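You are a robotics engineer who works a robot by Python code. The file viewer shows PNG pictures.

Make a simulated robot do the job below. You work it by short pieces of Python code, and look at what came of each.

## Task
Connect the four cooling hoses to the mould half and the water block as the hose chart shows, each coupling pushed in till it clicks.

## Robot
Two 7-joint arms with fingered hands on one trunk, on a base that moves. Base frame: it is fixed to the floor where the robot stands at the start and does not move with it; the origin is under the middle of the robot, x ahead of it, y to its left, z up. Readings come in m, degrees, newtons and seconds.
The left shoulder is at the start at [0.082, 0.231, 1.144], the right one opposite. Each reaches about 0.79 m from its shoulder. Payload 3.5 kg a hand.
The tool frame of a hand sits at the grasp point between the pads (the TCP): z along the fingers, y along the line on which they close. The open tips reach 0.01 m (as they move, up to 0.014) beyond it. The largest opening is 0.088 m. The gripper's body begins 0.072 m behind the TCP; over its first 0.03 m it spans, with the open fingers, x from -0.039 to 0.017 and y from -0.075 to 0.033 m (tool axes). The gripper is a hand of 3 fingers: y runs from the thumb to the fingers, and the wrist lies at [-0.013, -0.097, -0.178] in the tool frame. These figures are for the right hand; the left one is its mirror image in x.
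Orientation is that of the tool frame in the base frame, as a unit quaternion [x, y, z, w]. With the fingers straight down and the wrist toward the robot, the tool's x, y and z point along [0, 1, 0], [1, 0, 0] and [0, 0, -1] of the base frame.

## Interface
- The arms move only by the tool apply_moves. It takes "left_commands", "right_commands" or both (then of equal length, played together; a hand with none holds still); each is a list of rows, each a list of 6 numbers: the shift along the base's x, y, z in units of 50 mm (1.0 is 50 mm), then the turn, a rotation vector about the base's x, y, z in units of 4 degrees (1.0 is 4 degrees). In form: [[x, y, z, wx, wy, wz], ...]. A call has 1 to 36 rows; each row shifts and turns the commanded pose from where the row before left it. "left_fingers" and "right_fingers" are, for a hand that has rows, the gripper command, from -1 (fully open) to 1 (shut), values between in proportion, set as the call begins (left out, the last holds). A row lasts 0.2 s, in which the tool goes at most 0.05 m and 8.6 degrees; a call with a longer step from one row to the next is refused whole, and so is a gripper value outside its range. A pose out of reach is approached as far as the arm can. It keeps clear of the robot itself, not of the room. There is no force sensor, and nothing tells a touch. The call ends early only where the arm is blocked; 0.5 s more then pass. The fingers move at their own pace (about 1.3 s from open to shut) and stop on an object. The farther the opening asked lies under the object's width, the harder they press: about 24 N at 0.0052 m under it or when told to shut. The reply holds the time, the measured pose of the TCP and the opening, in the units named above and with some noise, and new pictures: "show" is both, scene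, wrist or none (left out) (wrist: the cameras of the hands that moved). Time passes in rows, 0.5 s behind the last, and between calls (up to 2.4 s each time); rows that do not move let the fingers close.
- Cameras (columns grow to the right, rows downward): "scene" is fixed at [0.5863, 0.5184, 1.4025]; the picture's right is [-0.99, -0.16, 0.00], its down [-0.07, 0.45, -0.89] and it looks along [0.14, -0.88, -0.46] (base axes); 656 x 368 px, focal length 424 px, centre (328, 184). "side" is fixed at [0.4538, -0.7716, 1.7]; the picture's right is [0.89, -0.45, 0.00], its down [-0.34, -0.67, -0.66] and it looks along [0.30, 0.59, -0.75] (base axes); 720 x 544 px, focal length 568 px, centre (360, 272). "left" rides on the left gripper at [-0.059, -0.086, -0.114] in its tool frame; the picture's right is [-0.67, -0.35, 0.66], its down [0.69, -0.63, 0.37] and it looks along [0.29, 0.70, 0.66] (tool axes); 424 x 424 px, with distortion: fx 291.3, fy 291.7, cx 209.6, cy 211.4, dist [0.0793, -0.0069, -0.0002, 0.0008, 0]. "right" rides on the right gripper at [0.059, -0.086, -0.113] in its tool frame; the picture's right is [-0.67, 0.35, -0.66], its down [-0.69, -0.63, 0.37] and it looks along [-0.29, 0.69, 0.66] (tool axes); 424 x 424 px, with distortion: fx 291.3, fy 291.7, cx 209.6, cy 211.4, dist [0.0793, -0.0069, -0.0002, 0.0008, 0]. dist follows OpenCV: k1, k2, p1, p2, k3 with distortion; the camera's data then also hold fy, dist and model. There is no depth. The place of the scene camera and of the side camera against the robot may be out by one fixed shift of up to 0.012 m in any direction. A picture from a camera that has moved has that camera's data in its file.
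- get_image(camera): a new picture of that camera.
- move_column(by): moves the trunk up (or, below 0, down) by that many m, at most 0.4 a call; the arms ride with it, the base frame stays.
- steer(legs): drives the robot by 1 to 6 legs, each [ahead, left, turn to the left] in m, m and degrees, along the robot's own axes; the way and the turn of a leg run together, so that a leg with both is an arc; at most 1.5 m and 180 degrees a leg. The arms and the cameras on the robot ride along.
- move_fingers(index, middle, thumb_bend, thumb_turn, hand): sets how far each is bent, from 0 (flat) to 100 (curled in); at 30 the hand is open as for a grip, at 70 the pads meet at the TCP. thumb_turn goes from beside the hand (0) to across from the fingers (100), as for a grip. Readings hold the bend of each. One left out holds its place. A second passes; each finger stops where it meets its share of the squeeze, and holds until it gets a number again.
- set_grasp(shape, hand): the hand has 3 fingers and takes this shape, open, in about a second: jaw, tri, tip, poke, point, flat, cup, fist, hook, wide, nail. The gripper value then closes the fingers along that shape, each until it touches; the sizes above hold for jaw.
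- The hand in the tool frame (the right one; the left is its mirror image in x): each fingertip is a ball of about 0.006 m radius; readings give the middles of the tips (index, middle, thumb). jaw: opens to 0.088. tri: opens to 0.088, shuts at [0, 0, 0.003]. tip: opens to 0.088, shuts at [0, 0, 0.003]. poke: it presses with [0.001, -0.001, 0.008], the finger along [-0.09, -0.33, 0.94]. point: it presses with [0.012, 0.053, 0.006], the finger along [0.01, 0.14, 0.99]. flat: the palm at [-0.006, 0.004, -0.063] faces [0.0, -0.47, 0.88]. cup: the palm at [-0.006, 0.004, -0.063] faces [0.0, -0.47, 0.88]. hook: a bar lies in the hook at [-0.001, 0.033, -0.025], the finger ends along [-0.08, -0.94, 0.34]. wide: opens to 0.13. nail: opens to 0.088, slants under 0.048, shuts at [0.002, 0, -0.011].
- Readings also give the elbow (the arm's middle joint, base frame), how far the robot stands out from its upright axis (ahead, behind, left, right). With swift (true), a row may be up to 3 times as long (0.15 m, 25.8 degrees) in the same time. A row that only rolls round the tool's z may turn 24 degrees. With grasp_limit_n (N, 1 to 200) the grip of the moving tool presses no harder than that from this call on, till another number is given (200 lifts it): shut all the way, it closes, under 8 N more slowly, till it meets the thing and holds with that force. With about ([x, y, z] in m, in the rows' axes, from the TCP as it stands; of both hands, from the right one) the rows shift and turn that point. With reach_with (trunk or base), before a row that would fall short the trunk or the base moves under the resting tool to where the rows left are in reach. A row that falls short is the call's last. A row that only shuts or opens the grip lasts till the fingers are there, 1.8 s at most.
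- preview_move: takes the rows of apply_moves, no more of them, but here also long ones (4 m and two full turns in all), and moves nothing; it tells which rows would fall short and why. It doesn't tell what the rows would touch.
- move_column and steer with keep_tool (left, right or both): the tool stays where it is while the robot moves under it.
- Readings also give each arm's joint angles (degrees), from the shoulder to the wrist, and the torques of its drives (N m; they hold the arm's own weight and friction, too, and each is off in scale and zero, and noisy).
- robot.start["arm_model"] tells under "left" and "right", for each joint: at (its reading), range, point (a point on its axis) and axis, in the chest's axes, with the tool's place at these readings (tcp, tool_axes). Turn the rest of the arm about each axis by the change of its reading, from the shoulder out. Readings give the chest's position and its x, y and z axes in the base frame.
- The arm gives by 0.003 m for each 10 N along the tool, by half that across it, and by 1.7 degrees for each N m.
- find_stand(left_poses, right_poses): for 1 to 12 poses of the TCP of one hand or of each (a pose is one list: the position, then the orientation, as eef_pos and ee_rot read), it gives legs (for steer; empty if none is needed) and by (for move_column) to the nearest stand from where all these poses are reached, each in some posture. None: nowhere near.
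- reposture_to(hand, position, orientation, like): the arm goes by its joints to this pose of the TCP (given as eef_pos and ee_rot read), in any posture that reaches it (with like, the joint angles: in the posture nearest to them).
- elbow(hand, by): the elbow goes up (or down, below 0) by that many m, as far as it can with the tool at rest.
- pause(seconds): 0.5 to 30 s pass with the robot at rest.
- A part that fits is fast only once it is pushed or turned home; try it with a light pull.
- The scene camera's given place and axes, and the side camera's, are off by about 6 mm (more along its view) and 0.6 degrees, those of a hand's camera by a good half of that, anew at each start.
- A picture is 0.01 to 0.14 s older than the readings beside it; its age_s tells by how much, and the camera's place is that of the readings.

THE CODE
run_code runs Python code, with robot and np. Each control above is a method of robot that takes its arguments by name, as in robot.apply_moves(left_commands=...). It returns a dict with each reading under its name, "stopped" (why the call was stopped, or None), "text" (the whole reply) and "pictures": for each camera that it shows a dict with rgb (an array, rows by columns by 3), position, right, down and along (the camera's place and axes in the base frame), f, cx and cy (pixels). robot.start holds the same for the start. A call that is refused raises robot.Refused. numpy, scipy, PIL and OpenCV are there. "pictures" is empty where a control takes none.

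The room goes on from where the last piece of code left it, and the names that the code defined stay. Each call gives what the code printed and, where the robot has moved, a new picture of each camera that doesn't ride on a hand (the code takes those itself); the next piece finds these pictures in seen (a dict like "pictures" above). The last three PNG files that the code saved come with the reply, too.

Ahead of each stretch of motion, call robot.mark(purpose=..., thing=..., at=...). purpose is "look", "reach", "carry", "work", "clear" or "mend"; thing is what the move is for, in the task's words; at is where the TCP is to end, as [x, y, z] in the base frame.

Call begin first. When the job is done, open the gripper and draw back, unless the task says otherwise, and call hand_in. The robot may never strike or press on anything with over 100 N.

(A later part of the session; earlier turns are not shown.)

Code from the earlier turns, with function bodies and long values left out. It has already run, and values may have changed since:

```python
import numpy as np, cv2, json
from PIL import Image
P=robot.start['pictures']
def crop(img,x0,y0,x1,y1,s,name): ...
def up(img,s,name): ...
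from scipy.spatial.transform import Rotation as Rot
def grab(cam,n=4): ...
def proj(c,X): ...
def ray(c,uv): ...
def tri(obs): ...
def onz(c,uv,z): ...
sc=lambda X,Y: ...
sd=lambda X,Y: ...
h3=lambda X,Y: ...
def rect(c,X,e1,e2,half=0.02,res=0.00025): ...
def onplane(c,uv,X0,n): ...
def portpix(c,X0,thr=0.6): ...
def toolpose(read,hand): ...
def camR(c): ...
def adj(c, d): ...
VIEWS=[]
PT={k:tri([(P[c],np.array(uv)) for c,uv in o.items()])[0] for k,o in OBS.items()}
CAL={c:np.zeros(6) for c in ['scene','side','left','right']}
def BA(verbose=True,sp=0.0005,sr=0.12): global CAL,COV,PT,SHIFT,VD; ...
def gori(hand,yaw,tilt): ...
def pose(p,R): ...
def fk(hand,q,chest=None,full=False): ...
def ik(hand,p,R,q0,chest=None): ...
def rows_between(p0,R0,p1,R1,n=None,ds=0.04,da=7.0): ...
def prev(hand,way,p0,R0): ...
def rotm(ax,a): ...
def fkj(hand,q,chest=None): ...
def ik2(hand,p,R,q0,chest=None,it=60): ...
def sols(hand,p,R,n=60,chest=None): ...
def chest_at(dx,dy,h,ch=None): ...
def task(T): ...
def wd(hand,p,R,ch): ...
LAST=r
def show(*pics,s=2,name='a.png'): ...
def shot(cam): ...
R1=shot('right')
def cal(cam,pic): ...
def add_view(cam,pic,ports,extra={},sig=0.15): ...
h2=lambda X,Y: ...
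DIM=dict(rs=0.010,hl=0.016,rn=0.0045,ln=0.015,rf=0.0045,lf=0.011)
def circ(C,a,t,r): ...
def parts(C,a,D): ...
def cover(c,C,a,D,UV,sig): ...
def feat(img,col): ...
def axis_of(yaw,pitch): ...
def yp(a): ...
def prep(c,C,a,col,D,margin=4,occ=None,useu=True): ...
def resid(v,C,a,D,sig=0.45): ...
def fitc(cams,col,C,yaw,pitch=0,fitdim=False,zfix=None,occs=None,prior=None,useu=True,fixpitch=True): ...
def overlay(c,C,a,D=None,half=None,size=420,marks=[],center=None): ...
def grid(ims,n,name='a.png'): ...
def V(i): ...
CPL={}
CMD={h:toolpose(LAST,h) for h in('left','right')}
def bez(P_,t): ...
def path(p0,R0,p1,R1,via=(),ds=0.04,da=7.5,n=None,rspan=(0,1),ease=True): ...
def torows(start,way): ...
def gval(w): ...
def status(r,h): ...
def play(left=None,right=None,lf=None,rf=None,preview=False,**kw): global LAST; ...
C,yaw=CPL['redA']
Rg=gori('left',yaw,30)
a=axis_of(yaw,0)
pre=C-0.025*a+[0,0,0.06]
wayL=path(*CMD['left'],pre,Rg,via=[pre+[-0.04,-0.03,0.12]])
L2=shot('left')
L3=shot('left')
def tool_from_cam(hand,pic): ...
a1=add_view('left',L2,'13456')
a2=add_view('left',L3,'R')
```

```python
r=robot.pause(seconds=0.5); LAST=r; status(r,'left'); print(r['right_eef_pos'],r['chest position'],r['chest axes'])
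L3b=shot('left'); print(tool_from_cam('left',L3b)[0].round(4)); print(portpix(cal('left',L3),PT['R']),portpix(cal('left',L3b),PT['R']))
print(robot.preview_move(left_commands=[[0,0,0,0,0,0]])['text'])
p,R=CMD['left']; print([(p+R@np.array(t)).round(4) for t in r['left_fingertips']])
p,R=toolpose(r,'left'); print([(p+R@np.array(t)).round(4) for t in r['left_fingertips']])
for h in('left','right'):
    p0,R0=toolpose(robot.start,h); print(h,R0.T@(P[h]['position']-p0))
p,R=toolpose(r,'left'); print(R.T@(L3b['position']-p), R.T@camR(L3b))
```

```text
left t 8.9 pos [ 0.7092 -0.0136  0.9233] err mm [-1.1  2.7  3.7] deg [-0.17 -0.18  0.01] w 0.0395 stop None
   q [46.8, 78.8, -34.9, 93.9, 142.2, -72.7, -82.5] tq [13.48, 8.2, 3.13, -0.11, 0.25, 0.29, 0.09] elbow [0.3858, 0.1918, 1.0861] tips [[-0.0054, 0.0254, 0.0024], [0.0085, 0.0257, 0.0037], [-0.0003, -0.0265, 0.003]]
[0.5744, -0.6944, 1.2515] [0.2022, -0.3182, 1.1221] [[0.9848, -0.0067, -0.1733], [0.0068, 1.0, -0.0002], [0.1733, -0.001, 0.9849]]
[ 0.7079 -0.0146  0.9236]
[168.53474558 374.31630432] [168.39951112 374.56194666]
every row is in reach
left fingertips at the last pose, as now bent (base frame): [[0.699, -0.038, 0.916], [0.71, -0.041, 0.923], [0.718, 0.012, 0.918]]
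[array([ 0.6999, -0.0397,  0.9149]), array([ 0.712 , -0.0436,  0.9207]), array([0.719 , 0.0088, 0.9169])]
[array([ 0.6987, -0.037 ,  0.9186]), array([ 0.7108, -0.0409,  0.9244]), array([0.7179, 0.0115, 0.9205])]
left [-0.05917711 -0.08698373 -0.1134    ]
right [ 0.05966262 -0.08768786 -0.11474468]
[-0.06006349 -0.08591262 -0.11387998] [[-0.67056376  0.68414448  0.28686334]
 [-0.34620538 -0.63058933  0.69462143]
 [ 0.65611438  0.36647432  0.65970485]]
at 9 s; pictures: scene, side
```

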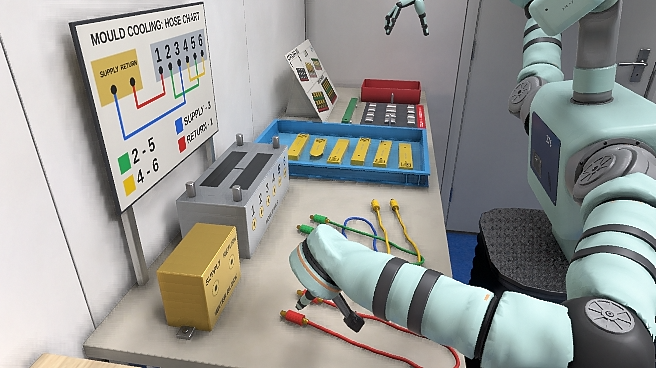

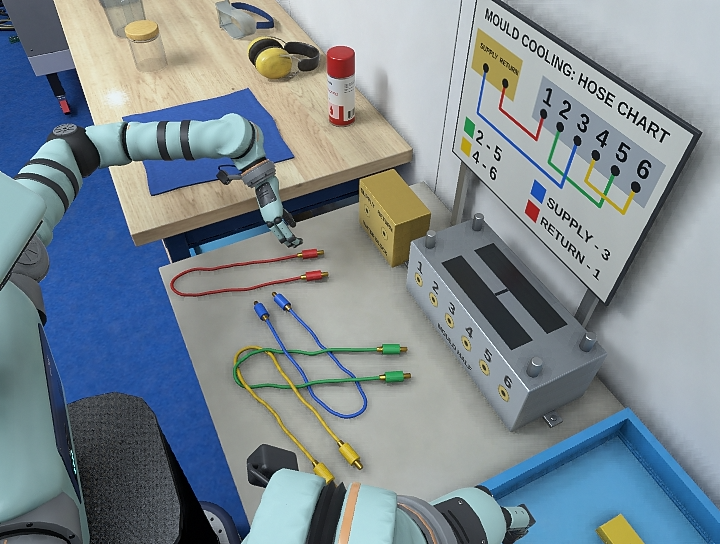

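```python
COL=dict(red='red',gre='green',blu='blue',yel='yellow')
def cpix(c,k,C0=None,yaw0=None,occ=None,col=None):
    C0=CPL[k][0] if C0 is None else C0; yaw0=CPL[k][1] if yaw0 is None else yaw0
    d=(C0-c['position']); d/=np.linalg.norm(d)
    C,a,D=fitc([c],col or COL[k[:3]],C0,yaw0,prior=lambda C,a:[((C-C0)@d)*1e3*3],occs=[occ])
    return proj(c,C)[0],C,a
vis={0:list(CPL),1:list(CPL),2:['redA','redB','blueA'],3:['redB','greenA','greenB','yelA','yelB'],4:['greenA','greenB'],6:['redB','greenA','greenB'],7:['redA','redB','blueA','blueB']}
ims=[]
for i,ks in vis.items():
    c=adj(VIEWS[i]['pic'],CAL[VIEWS[i]['cam']]+VD.get(i,0))
    for k in ks:
        uv,C,a=cpix(c,k); VIEWS[i]['obs'][k]=(uv,0.25 if i<6 else 0.4)
        if i>=6: ims.append(overlay(c,C,a,size=330)); print(i,k,uv.round(1),np.round(yp(a),1),((C-CPL[k][0])*1e3).round(1))
grid(ims,4); BA(2)
```

```text
6 redB [380.9 310.2] [-16.5  -0.1] [-1.6  0.5 -1.3]
6 greenA [277.2 156.2] [-26.7  -0.2] [-2.  -0.2 -1.5]
6 greenB [279.1 118.7] [-23.   -0.2] [-2.2 -0.4 -1.2]
7 redA [300.4 285.1] [-16.5   0.1] [ 0.4  2.6 -2. ]
7 redB [257.6 223.5] [-16.5   0. ] [ 0.3  1.7 -2.1]
7 blueA [256.  112.7] [103.4  -0. ] [-0.7  1.2 -2. ]
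7 blueB [263.3  49.2] [92.7 -4.6] [-1.   1.3 -1.6]
0 scene rms 0.2 worst wbTR 0.51 
1 side rms 0.38 worst mBL 1.18 
2 left rms 0.27 worst mTL 0.64 [-0.09 -0.02  0.11 -0.01 -0.04  0.02]
3 right rms 0.38 worst wbBL 1.29 [ 0.04 -0.07  0.03  0.06  0.02  0.04]
4 left rms 0.26 worst mTL 1.11 [ 0.09 -0.11 -0.14  0.02  0.04 -0.07]
5 right rms 0.41 worst mTR 1.09 [-0.08  0.1  -0.07 -0.04 -0.06 -0.09]
6 left rms 0.04 worst 1 0.09 [-0.11  0.43 -0.27 -0.12 -0.06  0.01]
7 left rms 0.09 worst blueB 0.15 [ 0.04 -0.26  0.38  0.07  0.01 -0.01]
scene [-7.5 -1.4  0.4] [ 0.13  0.05 -0.38] +- [2.1 2.4 2.6]
side [3.6 1.  2.9] [ 0.    0.48 -0.52] +- [3.  2.9 2.5]
left [-1.7  0.4  4.6] [-0.25 -0.24 -0.4 ] +- [1.8 0.8 1.8]
right [-1.   0.7 -2.6] [ 0.13 -0.3  -0.28] +- [1.7 1.7 2.2]
S [ 0.8704 -0.0119  0.9144] [1.  1.  2.5]
R [ 0.8698 -0.086   0.9144] [1.  1.  2.5]
1 [ 0.8689 -0.2191  0.9143] [1.  1.  2.5]
2 [ 0.8686 -0.2712  0.9142] [1.  1.  2.5]
3 [ 0.8682 -0.3232  0.9142] [1.  1.1 2.5]
4 [ 0.8679 -0.3753  0.9142] [1.1 1.1 2.5]
5 [ 0.8675 -0.4273  0.9142] [1.1 1.2 2.5]
6 [ 0.8672 -0.4793  0.9143] [1.2 1.3 2.5]
redA [ 0.7352 -0.0216  0.8586] [0.9 1.  2.5]
redB [ 0.7186 -0.0793  0.8587] [0.8 0.9 2.4]
blueA [ 0.6385 -0.1134  0.8589] [0.8 0.9 2.4]
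blueB [ 0.5955 -0.1186  0.8601] [0.8 1.  2.4]
greenA [ 0.7707 -0.2984  0.8591] [0.9 1.  2.5]
greenB [ 0.7483 -0.3494  0.859 ] [0.9 1.1 2.5]
yelA [ 0.6198 -0.4379  0.8588] [1.  1.2 2.5]
yelB [ 0.5718 -0.449   0.8585] [1.1 1.2 2.5]
wbTR [ 0.8713 -0.122   0.9685] [1.2 1.1 2.6]
wbTL [0.8715 0.023  0.9686] [1.3 1.3 2.6]
wbBR [ 0.8715 -0.122   0.8516] [1.4 1.3 3. ]
wbBL [0.8718 0.0234 0.8517] [1.4 1.3 3. ]
mTL [ 0.87   -0.1817  0.9781] [1.2 1.1 2.6]
mBL [ 0.8702 -0.1818  0.8524] [1.3 1.3 3. ]
mBR [ 0.8689 -0.5187  0.851 ] [1.5 1.4 3. ]
mTR [ 0.869  -0.5192  0.9777] [1.5 1.4 2.7]
at 9 s; pictures: a.png
```

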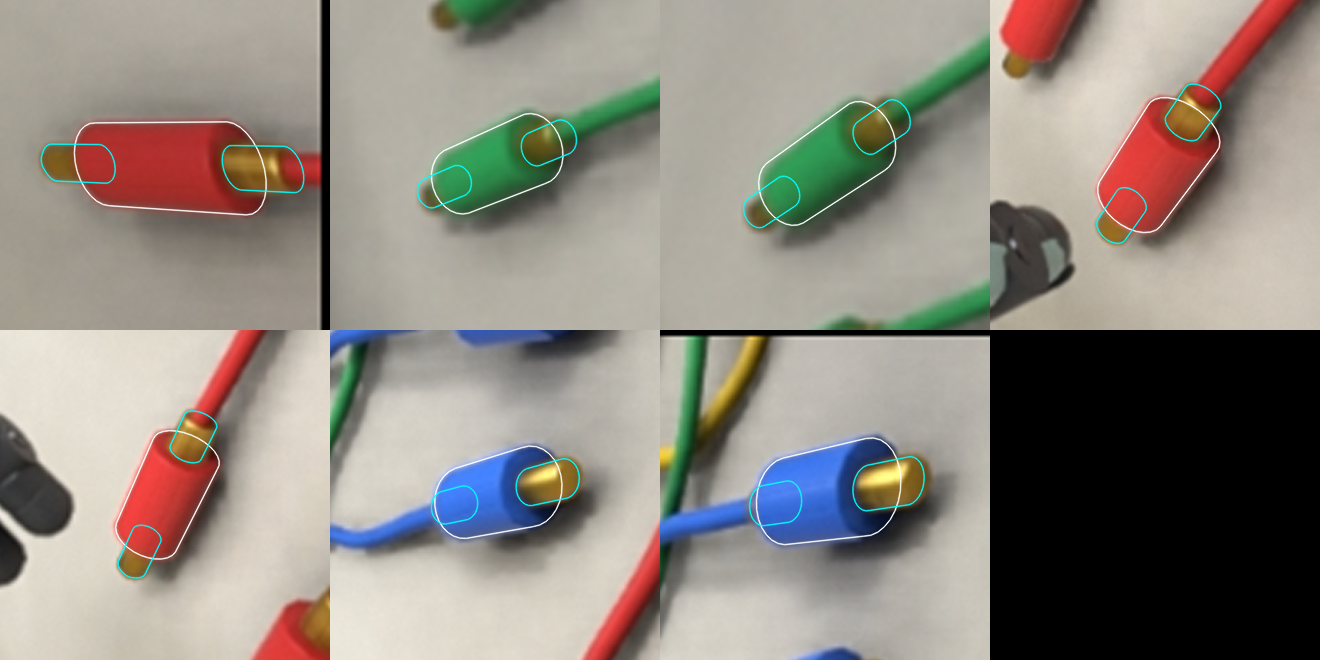

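```python
MOUNT={}
for h,pc in(('left',[-0.0593,-0.0860,-0.1137]),('right',[0.0593,-0.0860,-0.1135])):
    p0,R0=toolpose(robot.start,h); MOUNT[h]=(np.array(pc),R0.T@camR(P[h]))
def ctool(hand,pic):
    pc,Rc=MOUNT[hand]; R=camR(pic)@Rc.T; return pic['position']-R@pc,R
def ball(c,X,r):
    d=X-c['position']; L=np.linalg.norm(d); d=d/L
    return circ(X,d,-r*r/L,r*np.sqrt(1-(r/L)**2))
def zoom(c,X,half,size=600,marks=[],col=(255,0,255)):
    m=proj(c,X)[0]; s=size/(2*half)
    M=np.array([[s,0,size/2-m[0]*s],[0,s,size/2-m[1]*s]]); im=cv2.warpAffine(c['rgb'],M,(size,size),flags=cv2.INTER_CUBIC)
    for Xs in marks:
        p=(proj(c,Xs)-m)*s+size/2
        if len(p)>1: cv2.polylines(im,[np.round(p*16).astype(np.int32)],True,col,1,cv2.LINE_AA,4)
        else: cv2.drawMarker(im,tuple(int(v) for v in np.round(p[0])),col,cv2.MARKER_CROSS,10,1)
    return im
ims=[]
for pic,tips in((L2,robot.start['left_fingertips']),(L3,LAST['left_fingertips'])):
    c=cal('left',pic); p,R=ctool('left',pic); Xs=[p+R@np.array(t) for t in tips]
    ims.append(zoom(c,Xs[0],40,marks=[ball(c,X,0.006) for X in Xs])); ims.append(zoom(c,Xs[2],40,marks=[ball(c,X,0.006) for X in Xs]))
grid(ims,2)
ims=[]
for cam in('side','scene'):
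    c=cal(cam,grab(cam,3)); ims.append(zoom(c,p,40,marks=[ball(c,X,0.006) for X in Xs]))
grid(ims,2,'b.png')
```

```text
at 9 s; pictures: a.png, b.png
```

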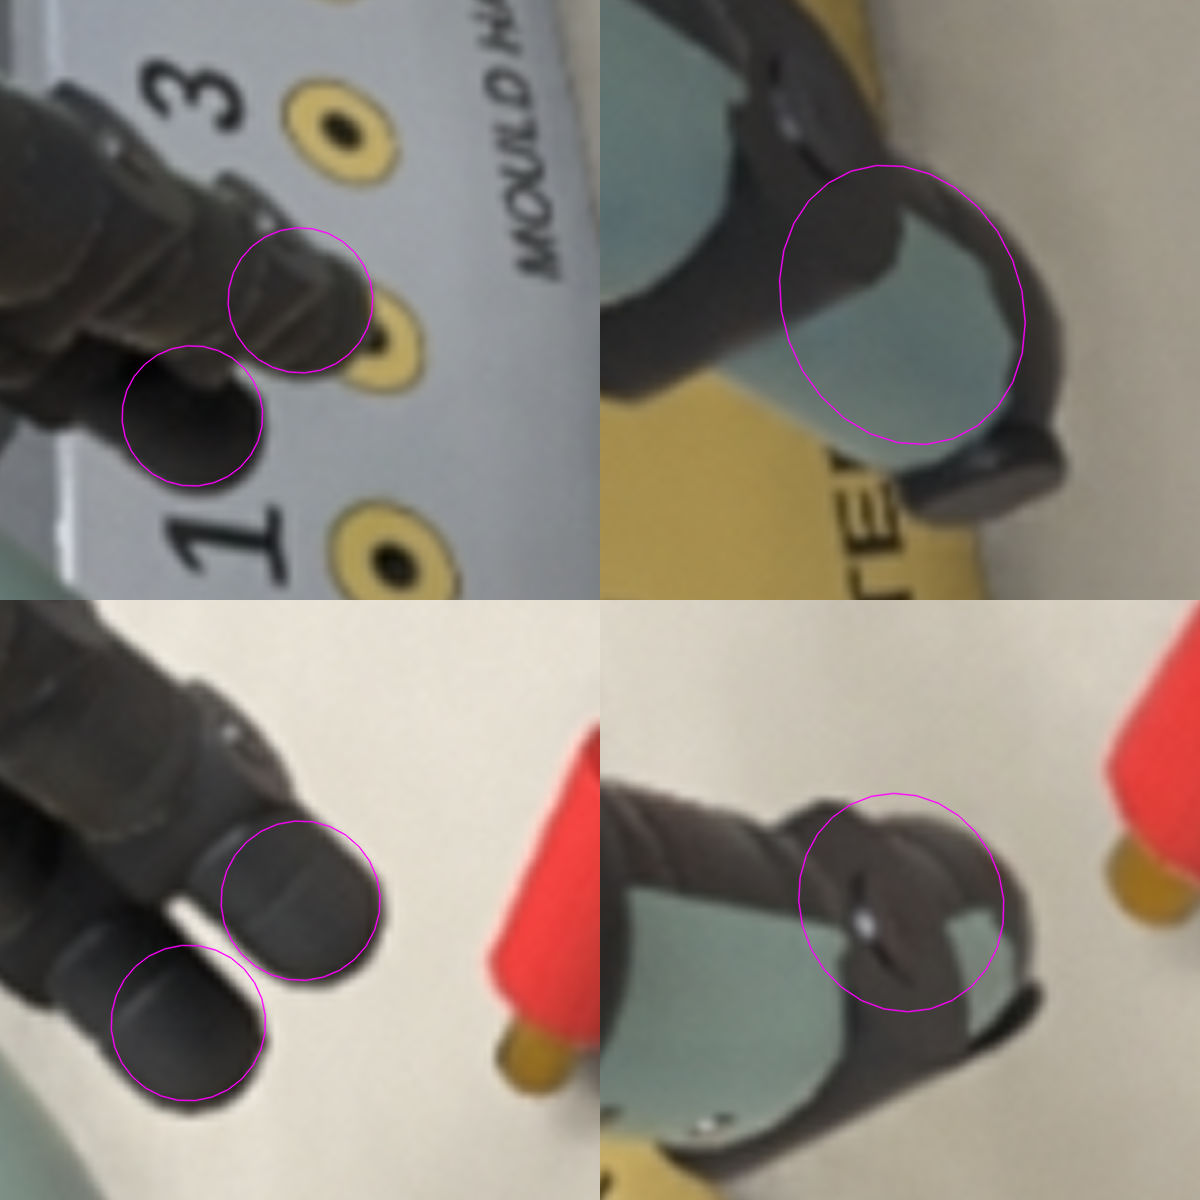

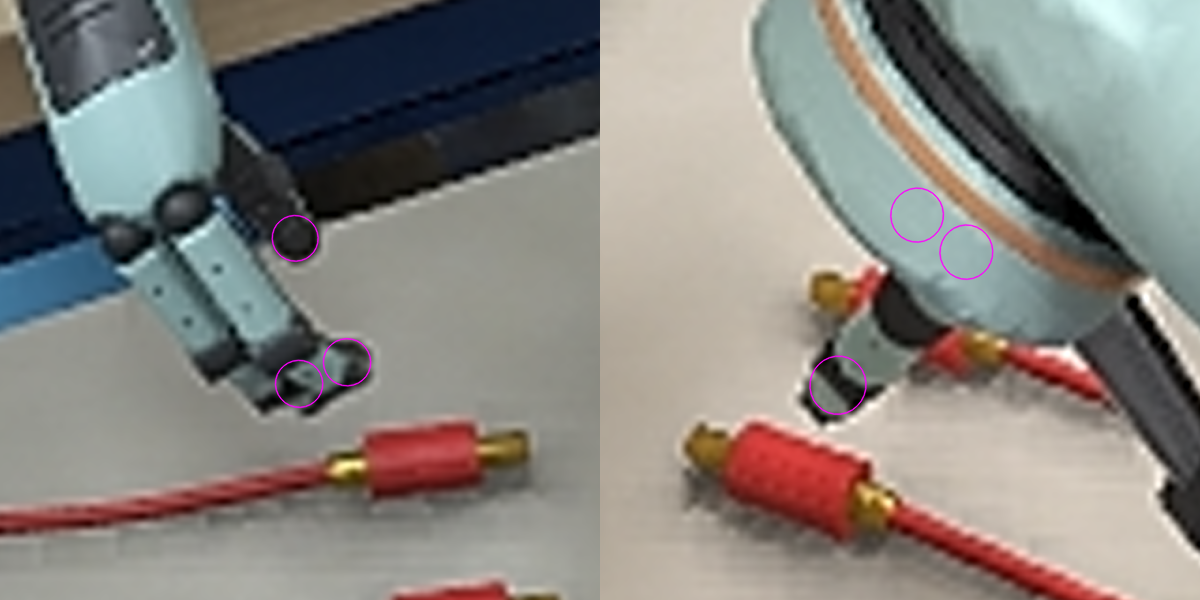

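```python
def here(h):
    pic=shot(h); p,R=ctool(h,pic); return p,R,pic
def rel(h,p1,R1,cur=None,via=(),**kw):
    # rows that take the measured pose to (p1,R1), written as commanded poses
    p,R=(cur or here(h))[:2]; pc,Rc=CMD[h]; dp=pc-p; dR=R.T@Rc
    return [(a+dp,B@dR) for a,B in path(p,R,np.array(p1),R1,via=via,**kw)]
def gpose(h,C,yaw,tilt=30,back=0.006,up=0.003):
    R=gori(h,yaw,tilt); return C-back*axis_of(yaw,0)+[0,0,up]+0.0005*R[:,1],R
for k in CPL: CPL[k]=(PT[k].copy(),CPL[k][1])
c=cal('left',L3b); C,a,D=fitc([c],'red',PT['redA'],-16.5,zfix=PT['redA'][2]); print(C,yp(a))
pg,Rg=gpose('left',C,-16.5)
robot.mark(purpose='reach',thing='red hose coupling',at=[float(v) for v in pg])
play(left=rel('left',pg+[0,0,0.001],Rg,via=[pg+[-0.003,0,0.025]],ds=0.018))
p,R,pic=here('left'); print('to go',((pg-p)*1e3).round(1),np.degrees(Rot.from_matrix(Rg@R.T).as_rotvec()).round(2))
c=cal('left',pic); Xs=[p+R@np.array(t) for t in LAST['left_fingertips']]
cs=cal('side',grab('side',3))
grid([overlay(c,C,a,size=640,marks=[ball(c,X,0.006) for X in Xs]),overlay(cs,C,a,size=640,marks=[ball(cs,X,0.006) for X in Xs])],2)
```

```text
[ 0.73569755 -0.021139    0.85859999] (np.float64(-16.49878579996271), np.float64(0.022562775853287056))
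left t 10.3 pos [ 0.7299 -0.0172  0.8615] err mm [-1.8  5.3  2.6] deg [-0.24 -0.02  0.11] w 0.0395 stop None
   q [46.1, 69.8, -37.1, 85.4, 136.7, -72.2, -87.5] tq [12.67, 7.28, 1.66, 0.49, -0.19, -0.12, 0.18] elbow [0.4058, 0.1732, 1.048] tips [[-0.004, 0.0262, 0.0034], [0.0085, 0.0257, 0.0037], [-0.0003, -0.0265, 0.003]]
to go [-0.5 -0.8 -0.8] [-0.08 -0.18  0.04]
at 10 s; pictures: scene, side, a.png
```

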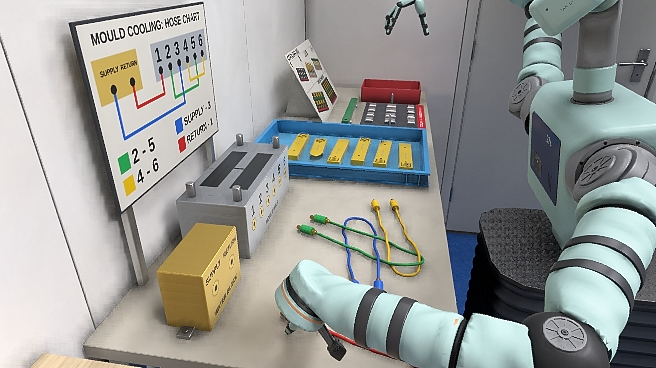

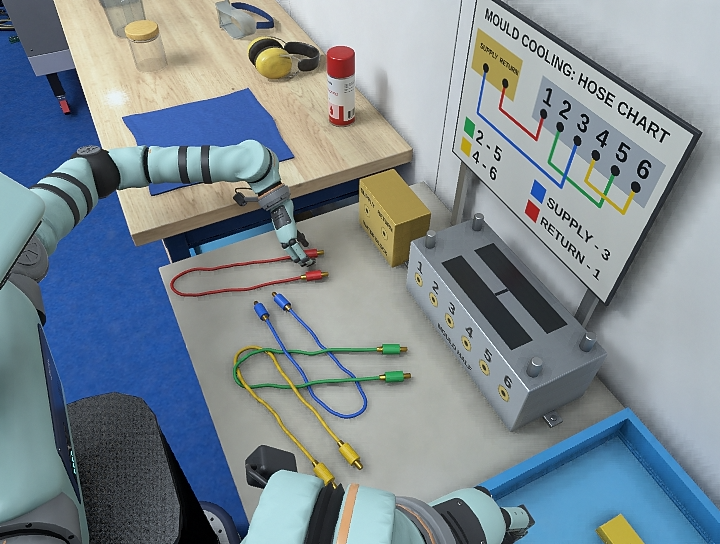

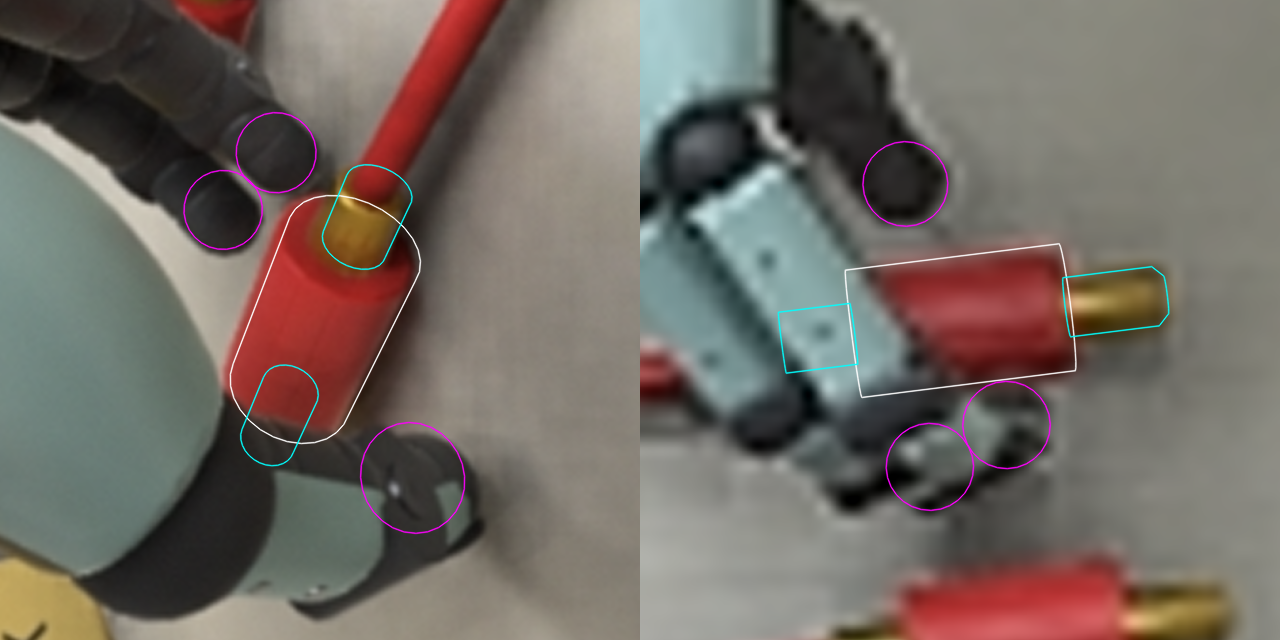

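```python
L4=pic; print(LAST['text']); print(p,Rot.from_matrix(R).as_quat())
def handmask(img,dil=2):
    R_,G_,B_=[img[...,i].astype(float) for i in range(3)]
    dark=(img.max(2)<85)&(img.max(2)-img.min(2)<22); teal=(G_-R_>10)&(B_-R_>6)&(np.abs(G_-B_)<22)&(G_-R_<0.3*G_)
    m=cv2.morphologyEx((dark|teal).astype(np.uint8),cv2.MORPH_OPEN,np.ones((3,3),np.uint8))
    return cv2.dilate(m,np.ones((2*dil+1,2*dil+1),np.uint8))>0
m=handmask(L4['rgb']); im=L4['rgb'].copy(); im[m]=im[m]//2+np.array([0,0,120],np.uint8); show(L4,im)
c=cal('left',L4)
C2,a2,D2=fitc([c],'red',C,-16.5,occs=[m]); print(((C2-C)*1e3).round(1),yp(a2))
uv,C3,a3=cpix(c,'redA',occ=m); print(((C3-C)*1e3).round(1),yp(a3))
grid([overlay(c,C2,a2,size=600),overlay(c,C3,a3,size=600)],2,'b.png')
```

```text
time_s: 10.3
left_eef_pos: [0.7299, -0.0172, 0.8615]
left_ee_rot: [0.956, -0.138, 0.255, 0.036]
left_width: 0.0395
left_shape: jaw
left_bend: [52.0, 52.0, 52.0, 100.0]
left_fingertips: [[-0.004, 0.0262, 0.0034], [0.0085, 0.0257, 0.0037], [-0.0003, -0.0265, 0.003]]
left_joint angles: [46.1, 69.8, -37.1, 85.4, 136.7, -72.2, -87.5]
left_joint torques: [12.67, 7.28, 1.66, 0.49, -0.19, -0.12, 0.18]
left_elbow: [0.4058, 0.1732, 1.048]
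right_eef_pos: [0.5726, -0.6952, 1.2541]
right_ee_rot: [0.71, 0.705, 0.0, -0.001]
right_width: 0.0876
right_shape: jaw
right_bend: [30.0, 30.0, 30.0, 97.0]
right_fingertips: [[0.0049, 0.0497, 0.0026], [-0.0091, 0.0499, 0.0035], [0.0001, -0.0499, 0.0016]]
right_joint angles: [40.2, 133.8, -1.5, 102.3, 151.9, -87.4, 45.7]
right_joint torques: [3.47, 6.16, 3.55, -3.25, -0.15, 0.2, -0.12]
right_elbow: [0.2219, -0.7789, 1.3235]
left joints allow a turn about the tool's z of: [180.0, -60.0]
trunk travel left (down, up): [-0.2, 0.255]
robot x, y, heading: [0.176, -0.3183, -0.3]
stands out: [0.57, 0.235, 0.56, 0.536]
chest position: [0.2018, -0.3198, 1.1215]
chest axes: [[0.985, -0.0066, -0.1725], [0.0068, 1.0, 0.0002], [0.1725, -0.0013, 0.985]]
[ 0.73032877 -0.01914764  0.86237395] [ 0.95630405 -0.13906982  0.25454073  0.03675824]
[-1.5  1.1  1.7] (np.float64(-17.2334560136615), np.float64(-0.2698129255858073))
[-0.2 -0.5  0.7] (np.float64(-16.93752688339283), np.float64(-0.12137241291110683))
at 10 s; pictures: a.png, b.png
```

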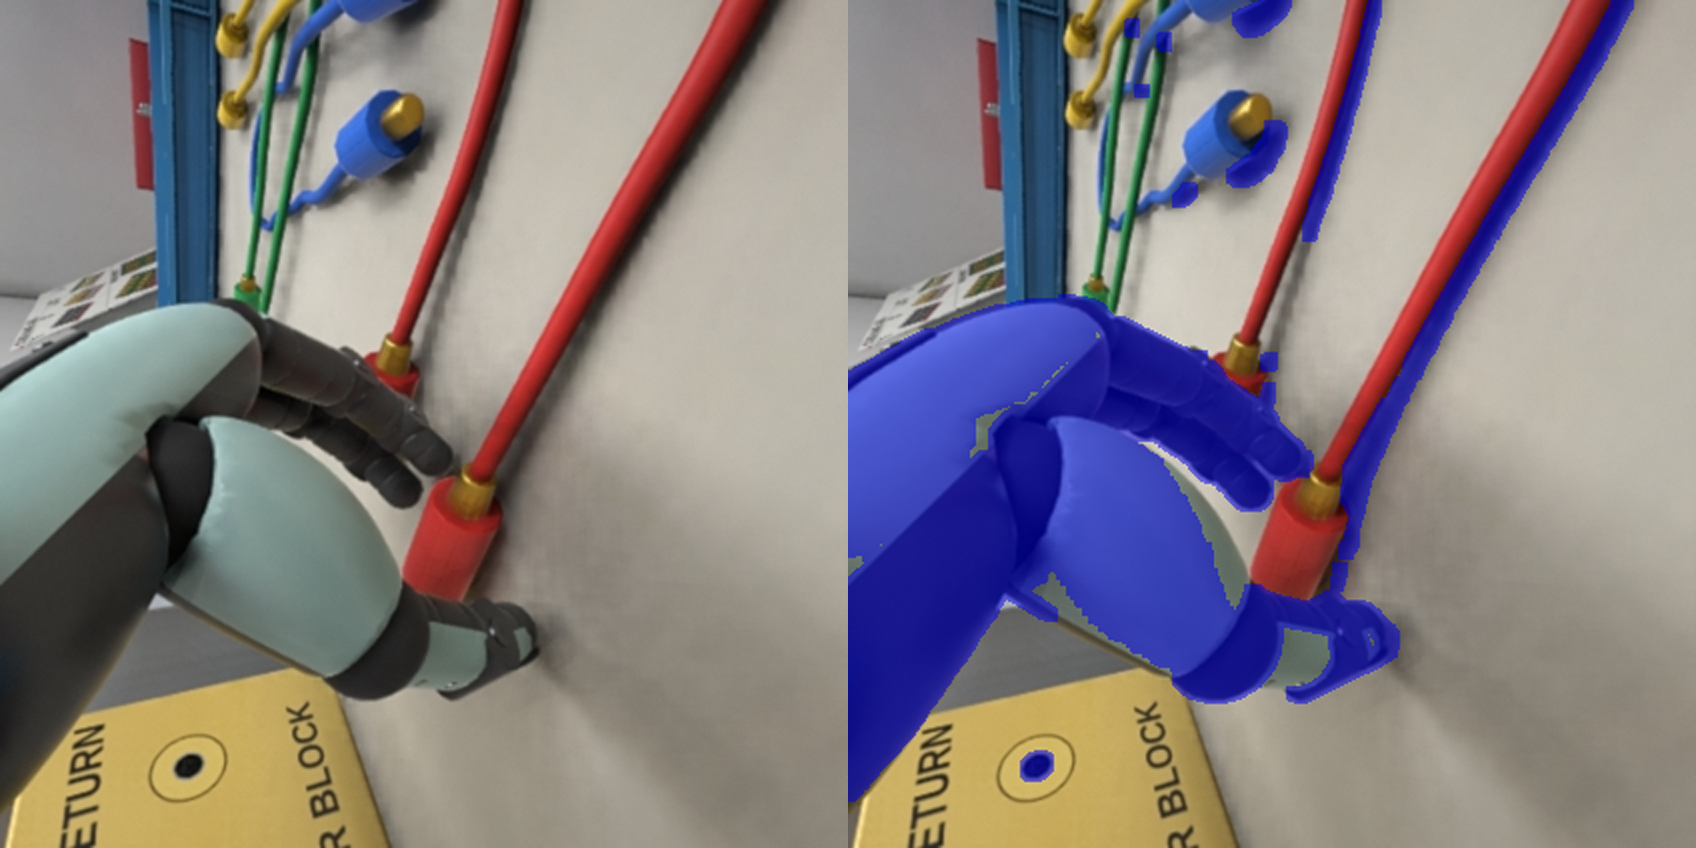

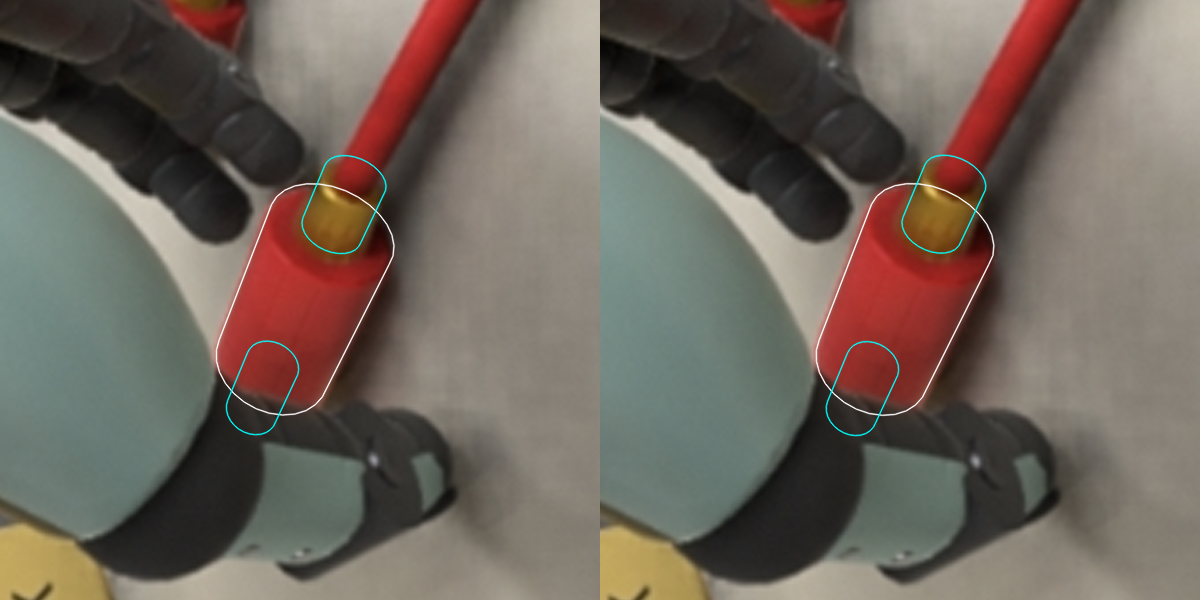

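```python
Rn=shot('right'); print(R1['position'],Rn['position'],np.degrees(Rot.from_matrix(camR(Rn)@camR(R1).T).as_rotvec()).round(3))
for pic in(R1,Rn):
    c=cal('right',pic); print([ (portpix(c,PT[k]).round(2),proj(c,PT[k])[0].round(2)) for k in '56'])
c=cal('left',L4); uv=portpix(c,PT['R']); print(uv,proj(c,PT['R']),(onplane(c,uv,PT['R'],np.array([1.,0,0]))-PT['R'])*1e3)
uv,Cb,ab=cpix(c,'blueA'); print((Cb-PT['blueA'])*1e3)
```

```text
[ 0.4897 -0.6381  1.3669] [ 0.4876 -0.6364  1.3674] [-0.187 -0.077  0.034]
[(array([29.24, 79.84]), array([28.47, 80.28])), (array([ 56.12, 105.47]), array([ 55.53, 105.98]))]
[(array([30.11, 80.66]), array([29.43, 80.33])), (array([ 56.93, 106.28]), array([ 56.33, 106.02]))]
[ 93.99131806 382.45320764] [[ 94.74938021 381.8805502 ]] [0.         0.30209321 0.5456221 ]
[ 1.02657603 -0.24281841  0.30719329]
at 10 s; pictures: none, as the robot has not moved
```

```python
def nudge(h,d,n=1,dR=None):
    p,R=CMD[h]; d=np.array(d,float)
    return [(p+d*(i+1)/n,(R if dR is None else Rot.from_rotvec(np.array(dR)*(i+1)/n).as_matrix()@R)) for i in range(n)]
w=nudge('left',[0,-0.0005,0.0008]); play(left=w+w+w,lf=1.0)
p,R,L5=here('left'); c=cal('left',L5); m=handmask(L5['rgb'])
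C5,a5,_=fitc([c],'red',C3,-16.5,occs=[m],fixpitch=False,prior=lambda C,a:[((C-p)@R[:,1]+0.0005)*1e3*5])
print('in tool',(R.T@(C5-p)*1e3).round(1),yp(a5),((C5-C)*1e3).round(1))
Xs=[p+R@np.array(t) for t in LAST['left_fingertips']]; cs=cal('side',grab('side',3))
grid([overlay(c,C5,a5,size=640,marks=[ball(c,X,0.006) for X in Xs]),overlay(cs,C5,a5,size=640,marks=[ball(cs,X,0.006) for X in Xs])],2)
```

```text
left t 12.2 pos [ 0.7303 -0.0197  0.8627] err mm [-1.4  3.3  3. ] deg [-0.13 -0.03  0.14] w 0.0108 stop None
   q [46.2, 69.8, -37.2, 85.7, 136.5, -72.0, -87.3] tq [12.1, 7.78, 2.64, 0.13, -0.07, 0.17, 0.1] elbow [0.4058, 0.1732, 1.048] tips [[-0.0043, 0.0125, 0.0025], [0.0102, 0.0112, 0.0025], [0.0003, -0.0125, 0.0032]]
in tool [-3.  -0.5  2. ] (np.float64(-32.592300729635426), np.float64(-13.084574695972545)) [-6.9  0.2 -0.1]
at 12 s; pictures: scene, side, a.png
```

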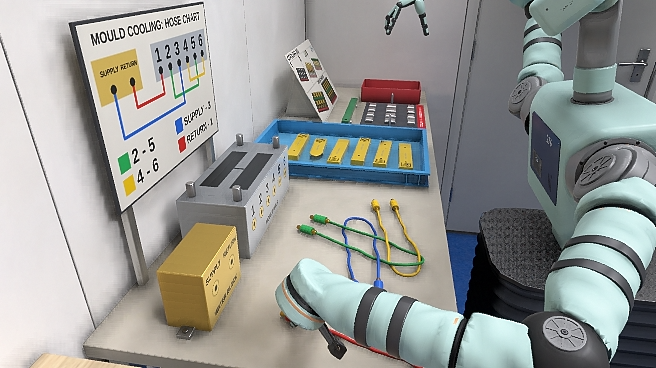

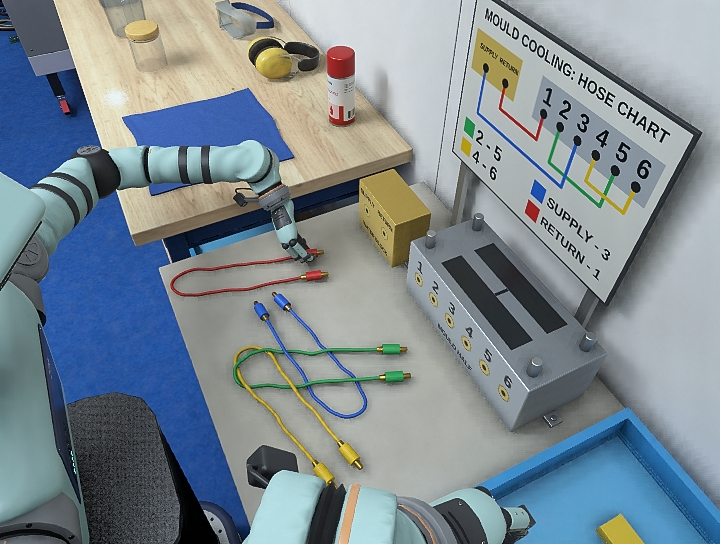

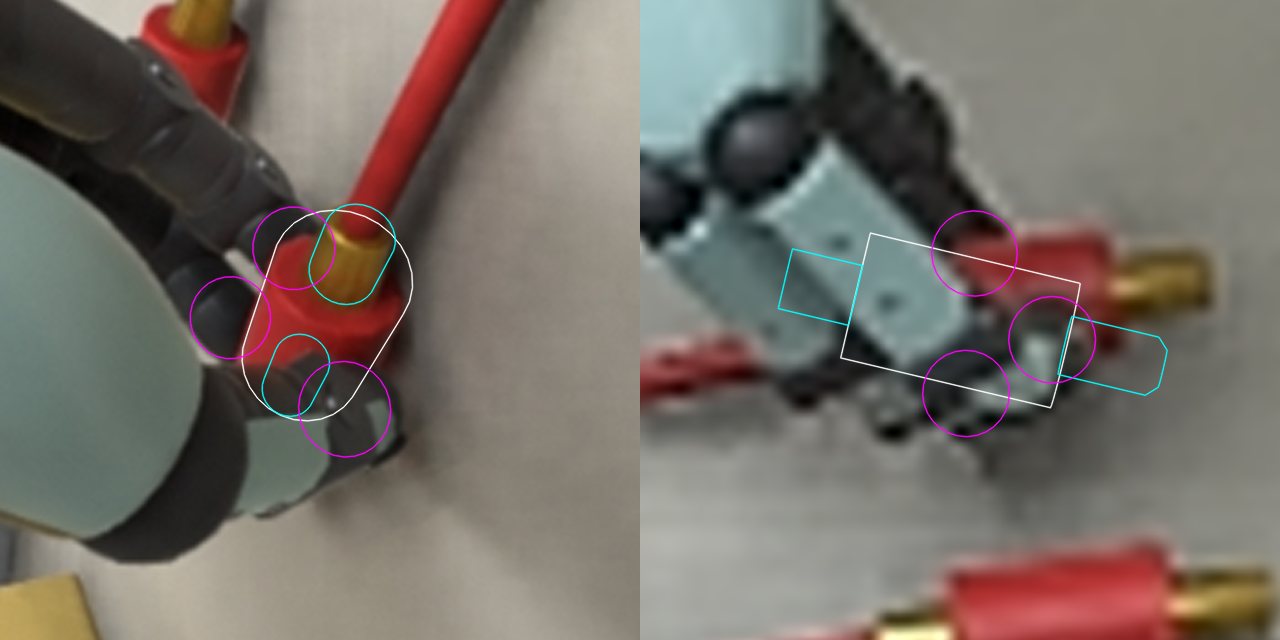

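```python
print(LAST['text'])
c4=cal('left',L4)
csc=cal('scene',grab('scene',3))
grid([zoom(c4,C3,50,640),zoom(c,C3,50,640),overlay(c,C3,a3,size=640,half=50),overlay(cs,C,a,size=640)],2)
```

```text
time_s: 12.2
left_eef_pos: [0.7303, -0.0197, 0.8627]
left_ee_rot: [0.956, -0.138, 0.255, 0.035]
left_width: 0.0108
left_shape: jaw
left_bend: [64.0, 66.0, 65.0, 100.0]
left_fingertips: [[-0.0043, 0.0125, 0.0025], [0.0102, 0.0112, 0.0025], [0.0003, -0.0125, 0.0032]]
left_joint angles: [46.2, 69.8, -37.2, 85.7, 136.5, -72.0, -87.3]
left_joint torques: [12.1, 7.78, 2.64, 0.13, -0.07, 0.17, 0.1]
left_elbow: [0.4058, 0.1732, 1.048]
right_eef_pos: [0.5731, -0.6952, 1.2538]
right_ee_rot: [0.709, 0.705, 0.0, -0.001]
right_width: 0.0876
right_shape: jaw
right_bend: [30.0, 30.0, 30.0, 97.0]
right_fingertips: [[0.0049, 0.0497, 0.0026], [-0.0091, 0.0499, 0.0035], [0.0001, -0.0499, 0.0016]]
right_joint angles: [40.1, 133.8, -1.4, 102.3, 151.9, -87.4, 45.7]
right_joint torques: [4.78, 6.99, 3.46, -3.12, -0.03, 0.14, -0.04]
right_elbow: [0.2219, -0.7789, 1.3235]
left joints allow a turn about the tool's z of: [180.0, -60.0]
trunk travel left (down, up): [-0.2, 0.255]
robot x, y, heading: [0.176, -0.3183, -0.3]
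stands out: [0.566, 0.235, 0.56, 0.536]
chest position: [0.2021, -0.3198, 1.1213]
chest axes: [[0.9849, -0.0066, -0.1728], [0.0067, 1.0, 0.0002], [0.1728, -0.0013, 0.9849]]
at 12 s; pictures: a.png
```

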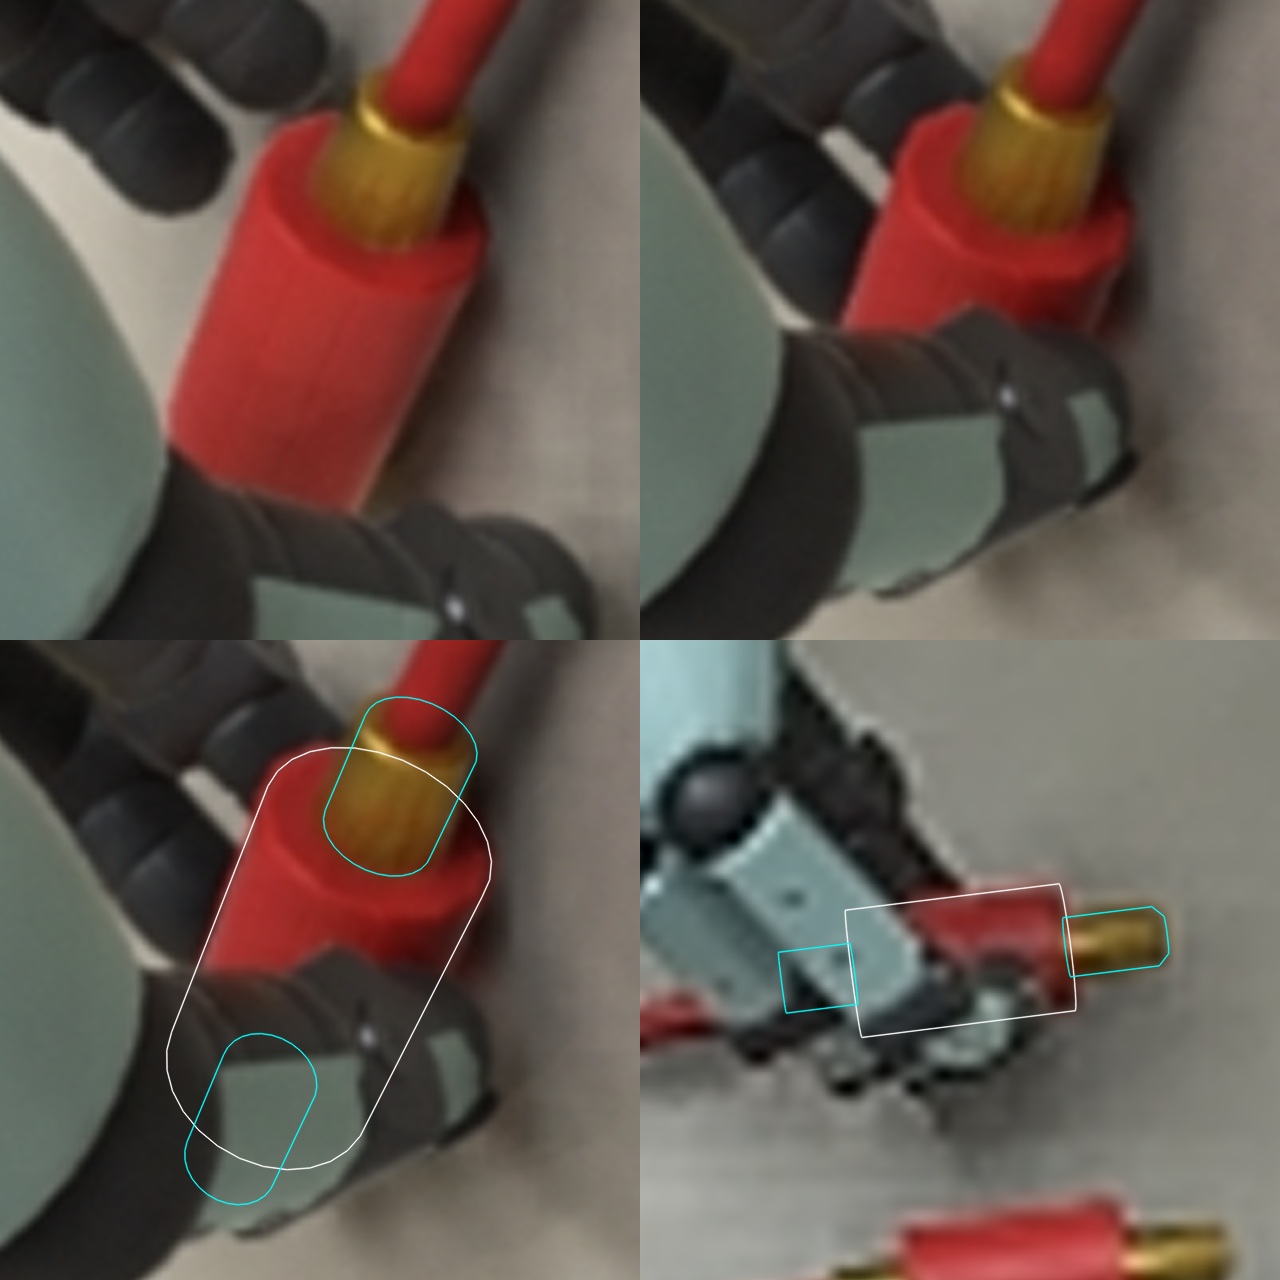

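```python
robot.mark(purpose='carry',thing='red hose coupling to RETURN',at=[0.848,-0.086,0.917])
play(left=nudge('left',[0.003,-0.001,0.022],3))
p6,R6,L6=here('left'); c=cal('left',L6); cs=cal('side',grab('side',3))
Ct=R.T@(C3-p); at=R.T@a3
C6=p6+R6@Ct; a6=R6@at
grid([zoom(cal('left',L5),C3,50,640),zoom(c,C6,50,640),overlay(c,C6,a6,size=640,half=50),overlay(cs,C6,a6,size=640)],2)
```

```text
left t 13.2 pos [ 0.7327 -0.0233  0.8837] err mm [-2.   0.7  2. ] deg [-0.05 -0.05  0.28] w 0.0099 stop None
   q [48.2, 70.9, -37.0, 86.5, 137.3, -73.5, -84.5] tq [15.07, 7.71, 3.01, 0.4, 0.36, 0.33, 0.08] elbow [0.4072, 0.1724, 1.0548] tips [[-0.0061, 0.0129, 0.0039], [0.0097, 0.0121, 0.0033], [-0.0011, -0.013, 0.003]]
at 13 s; pictures: scene, side, a.png
```

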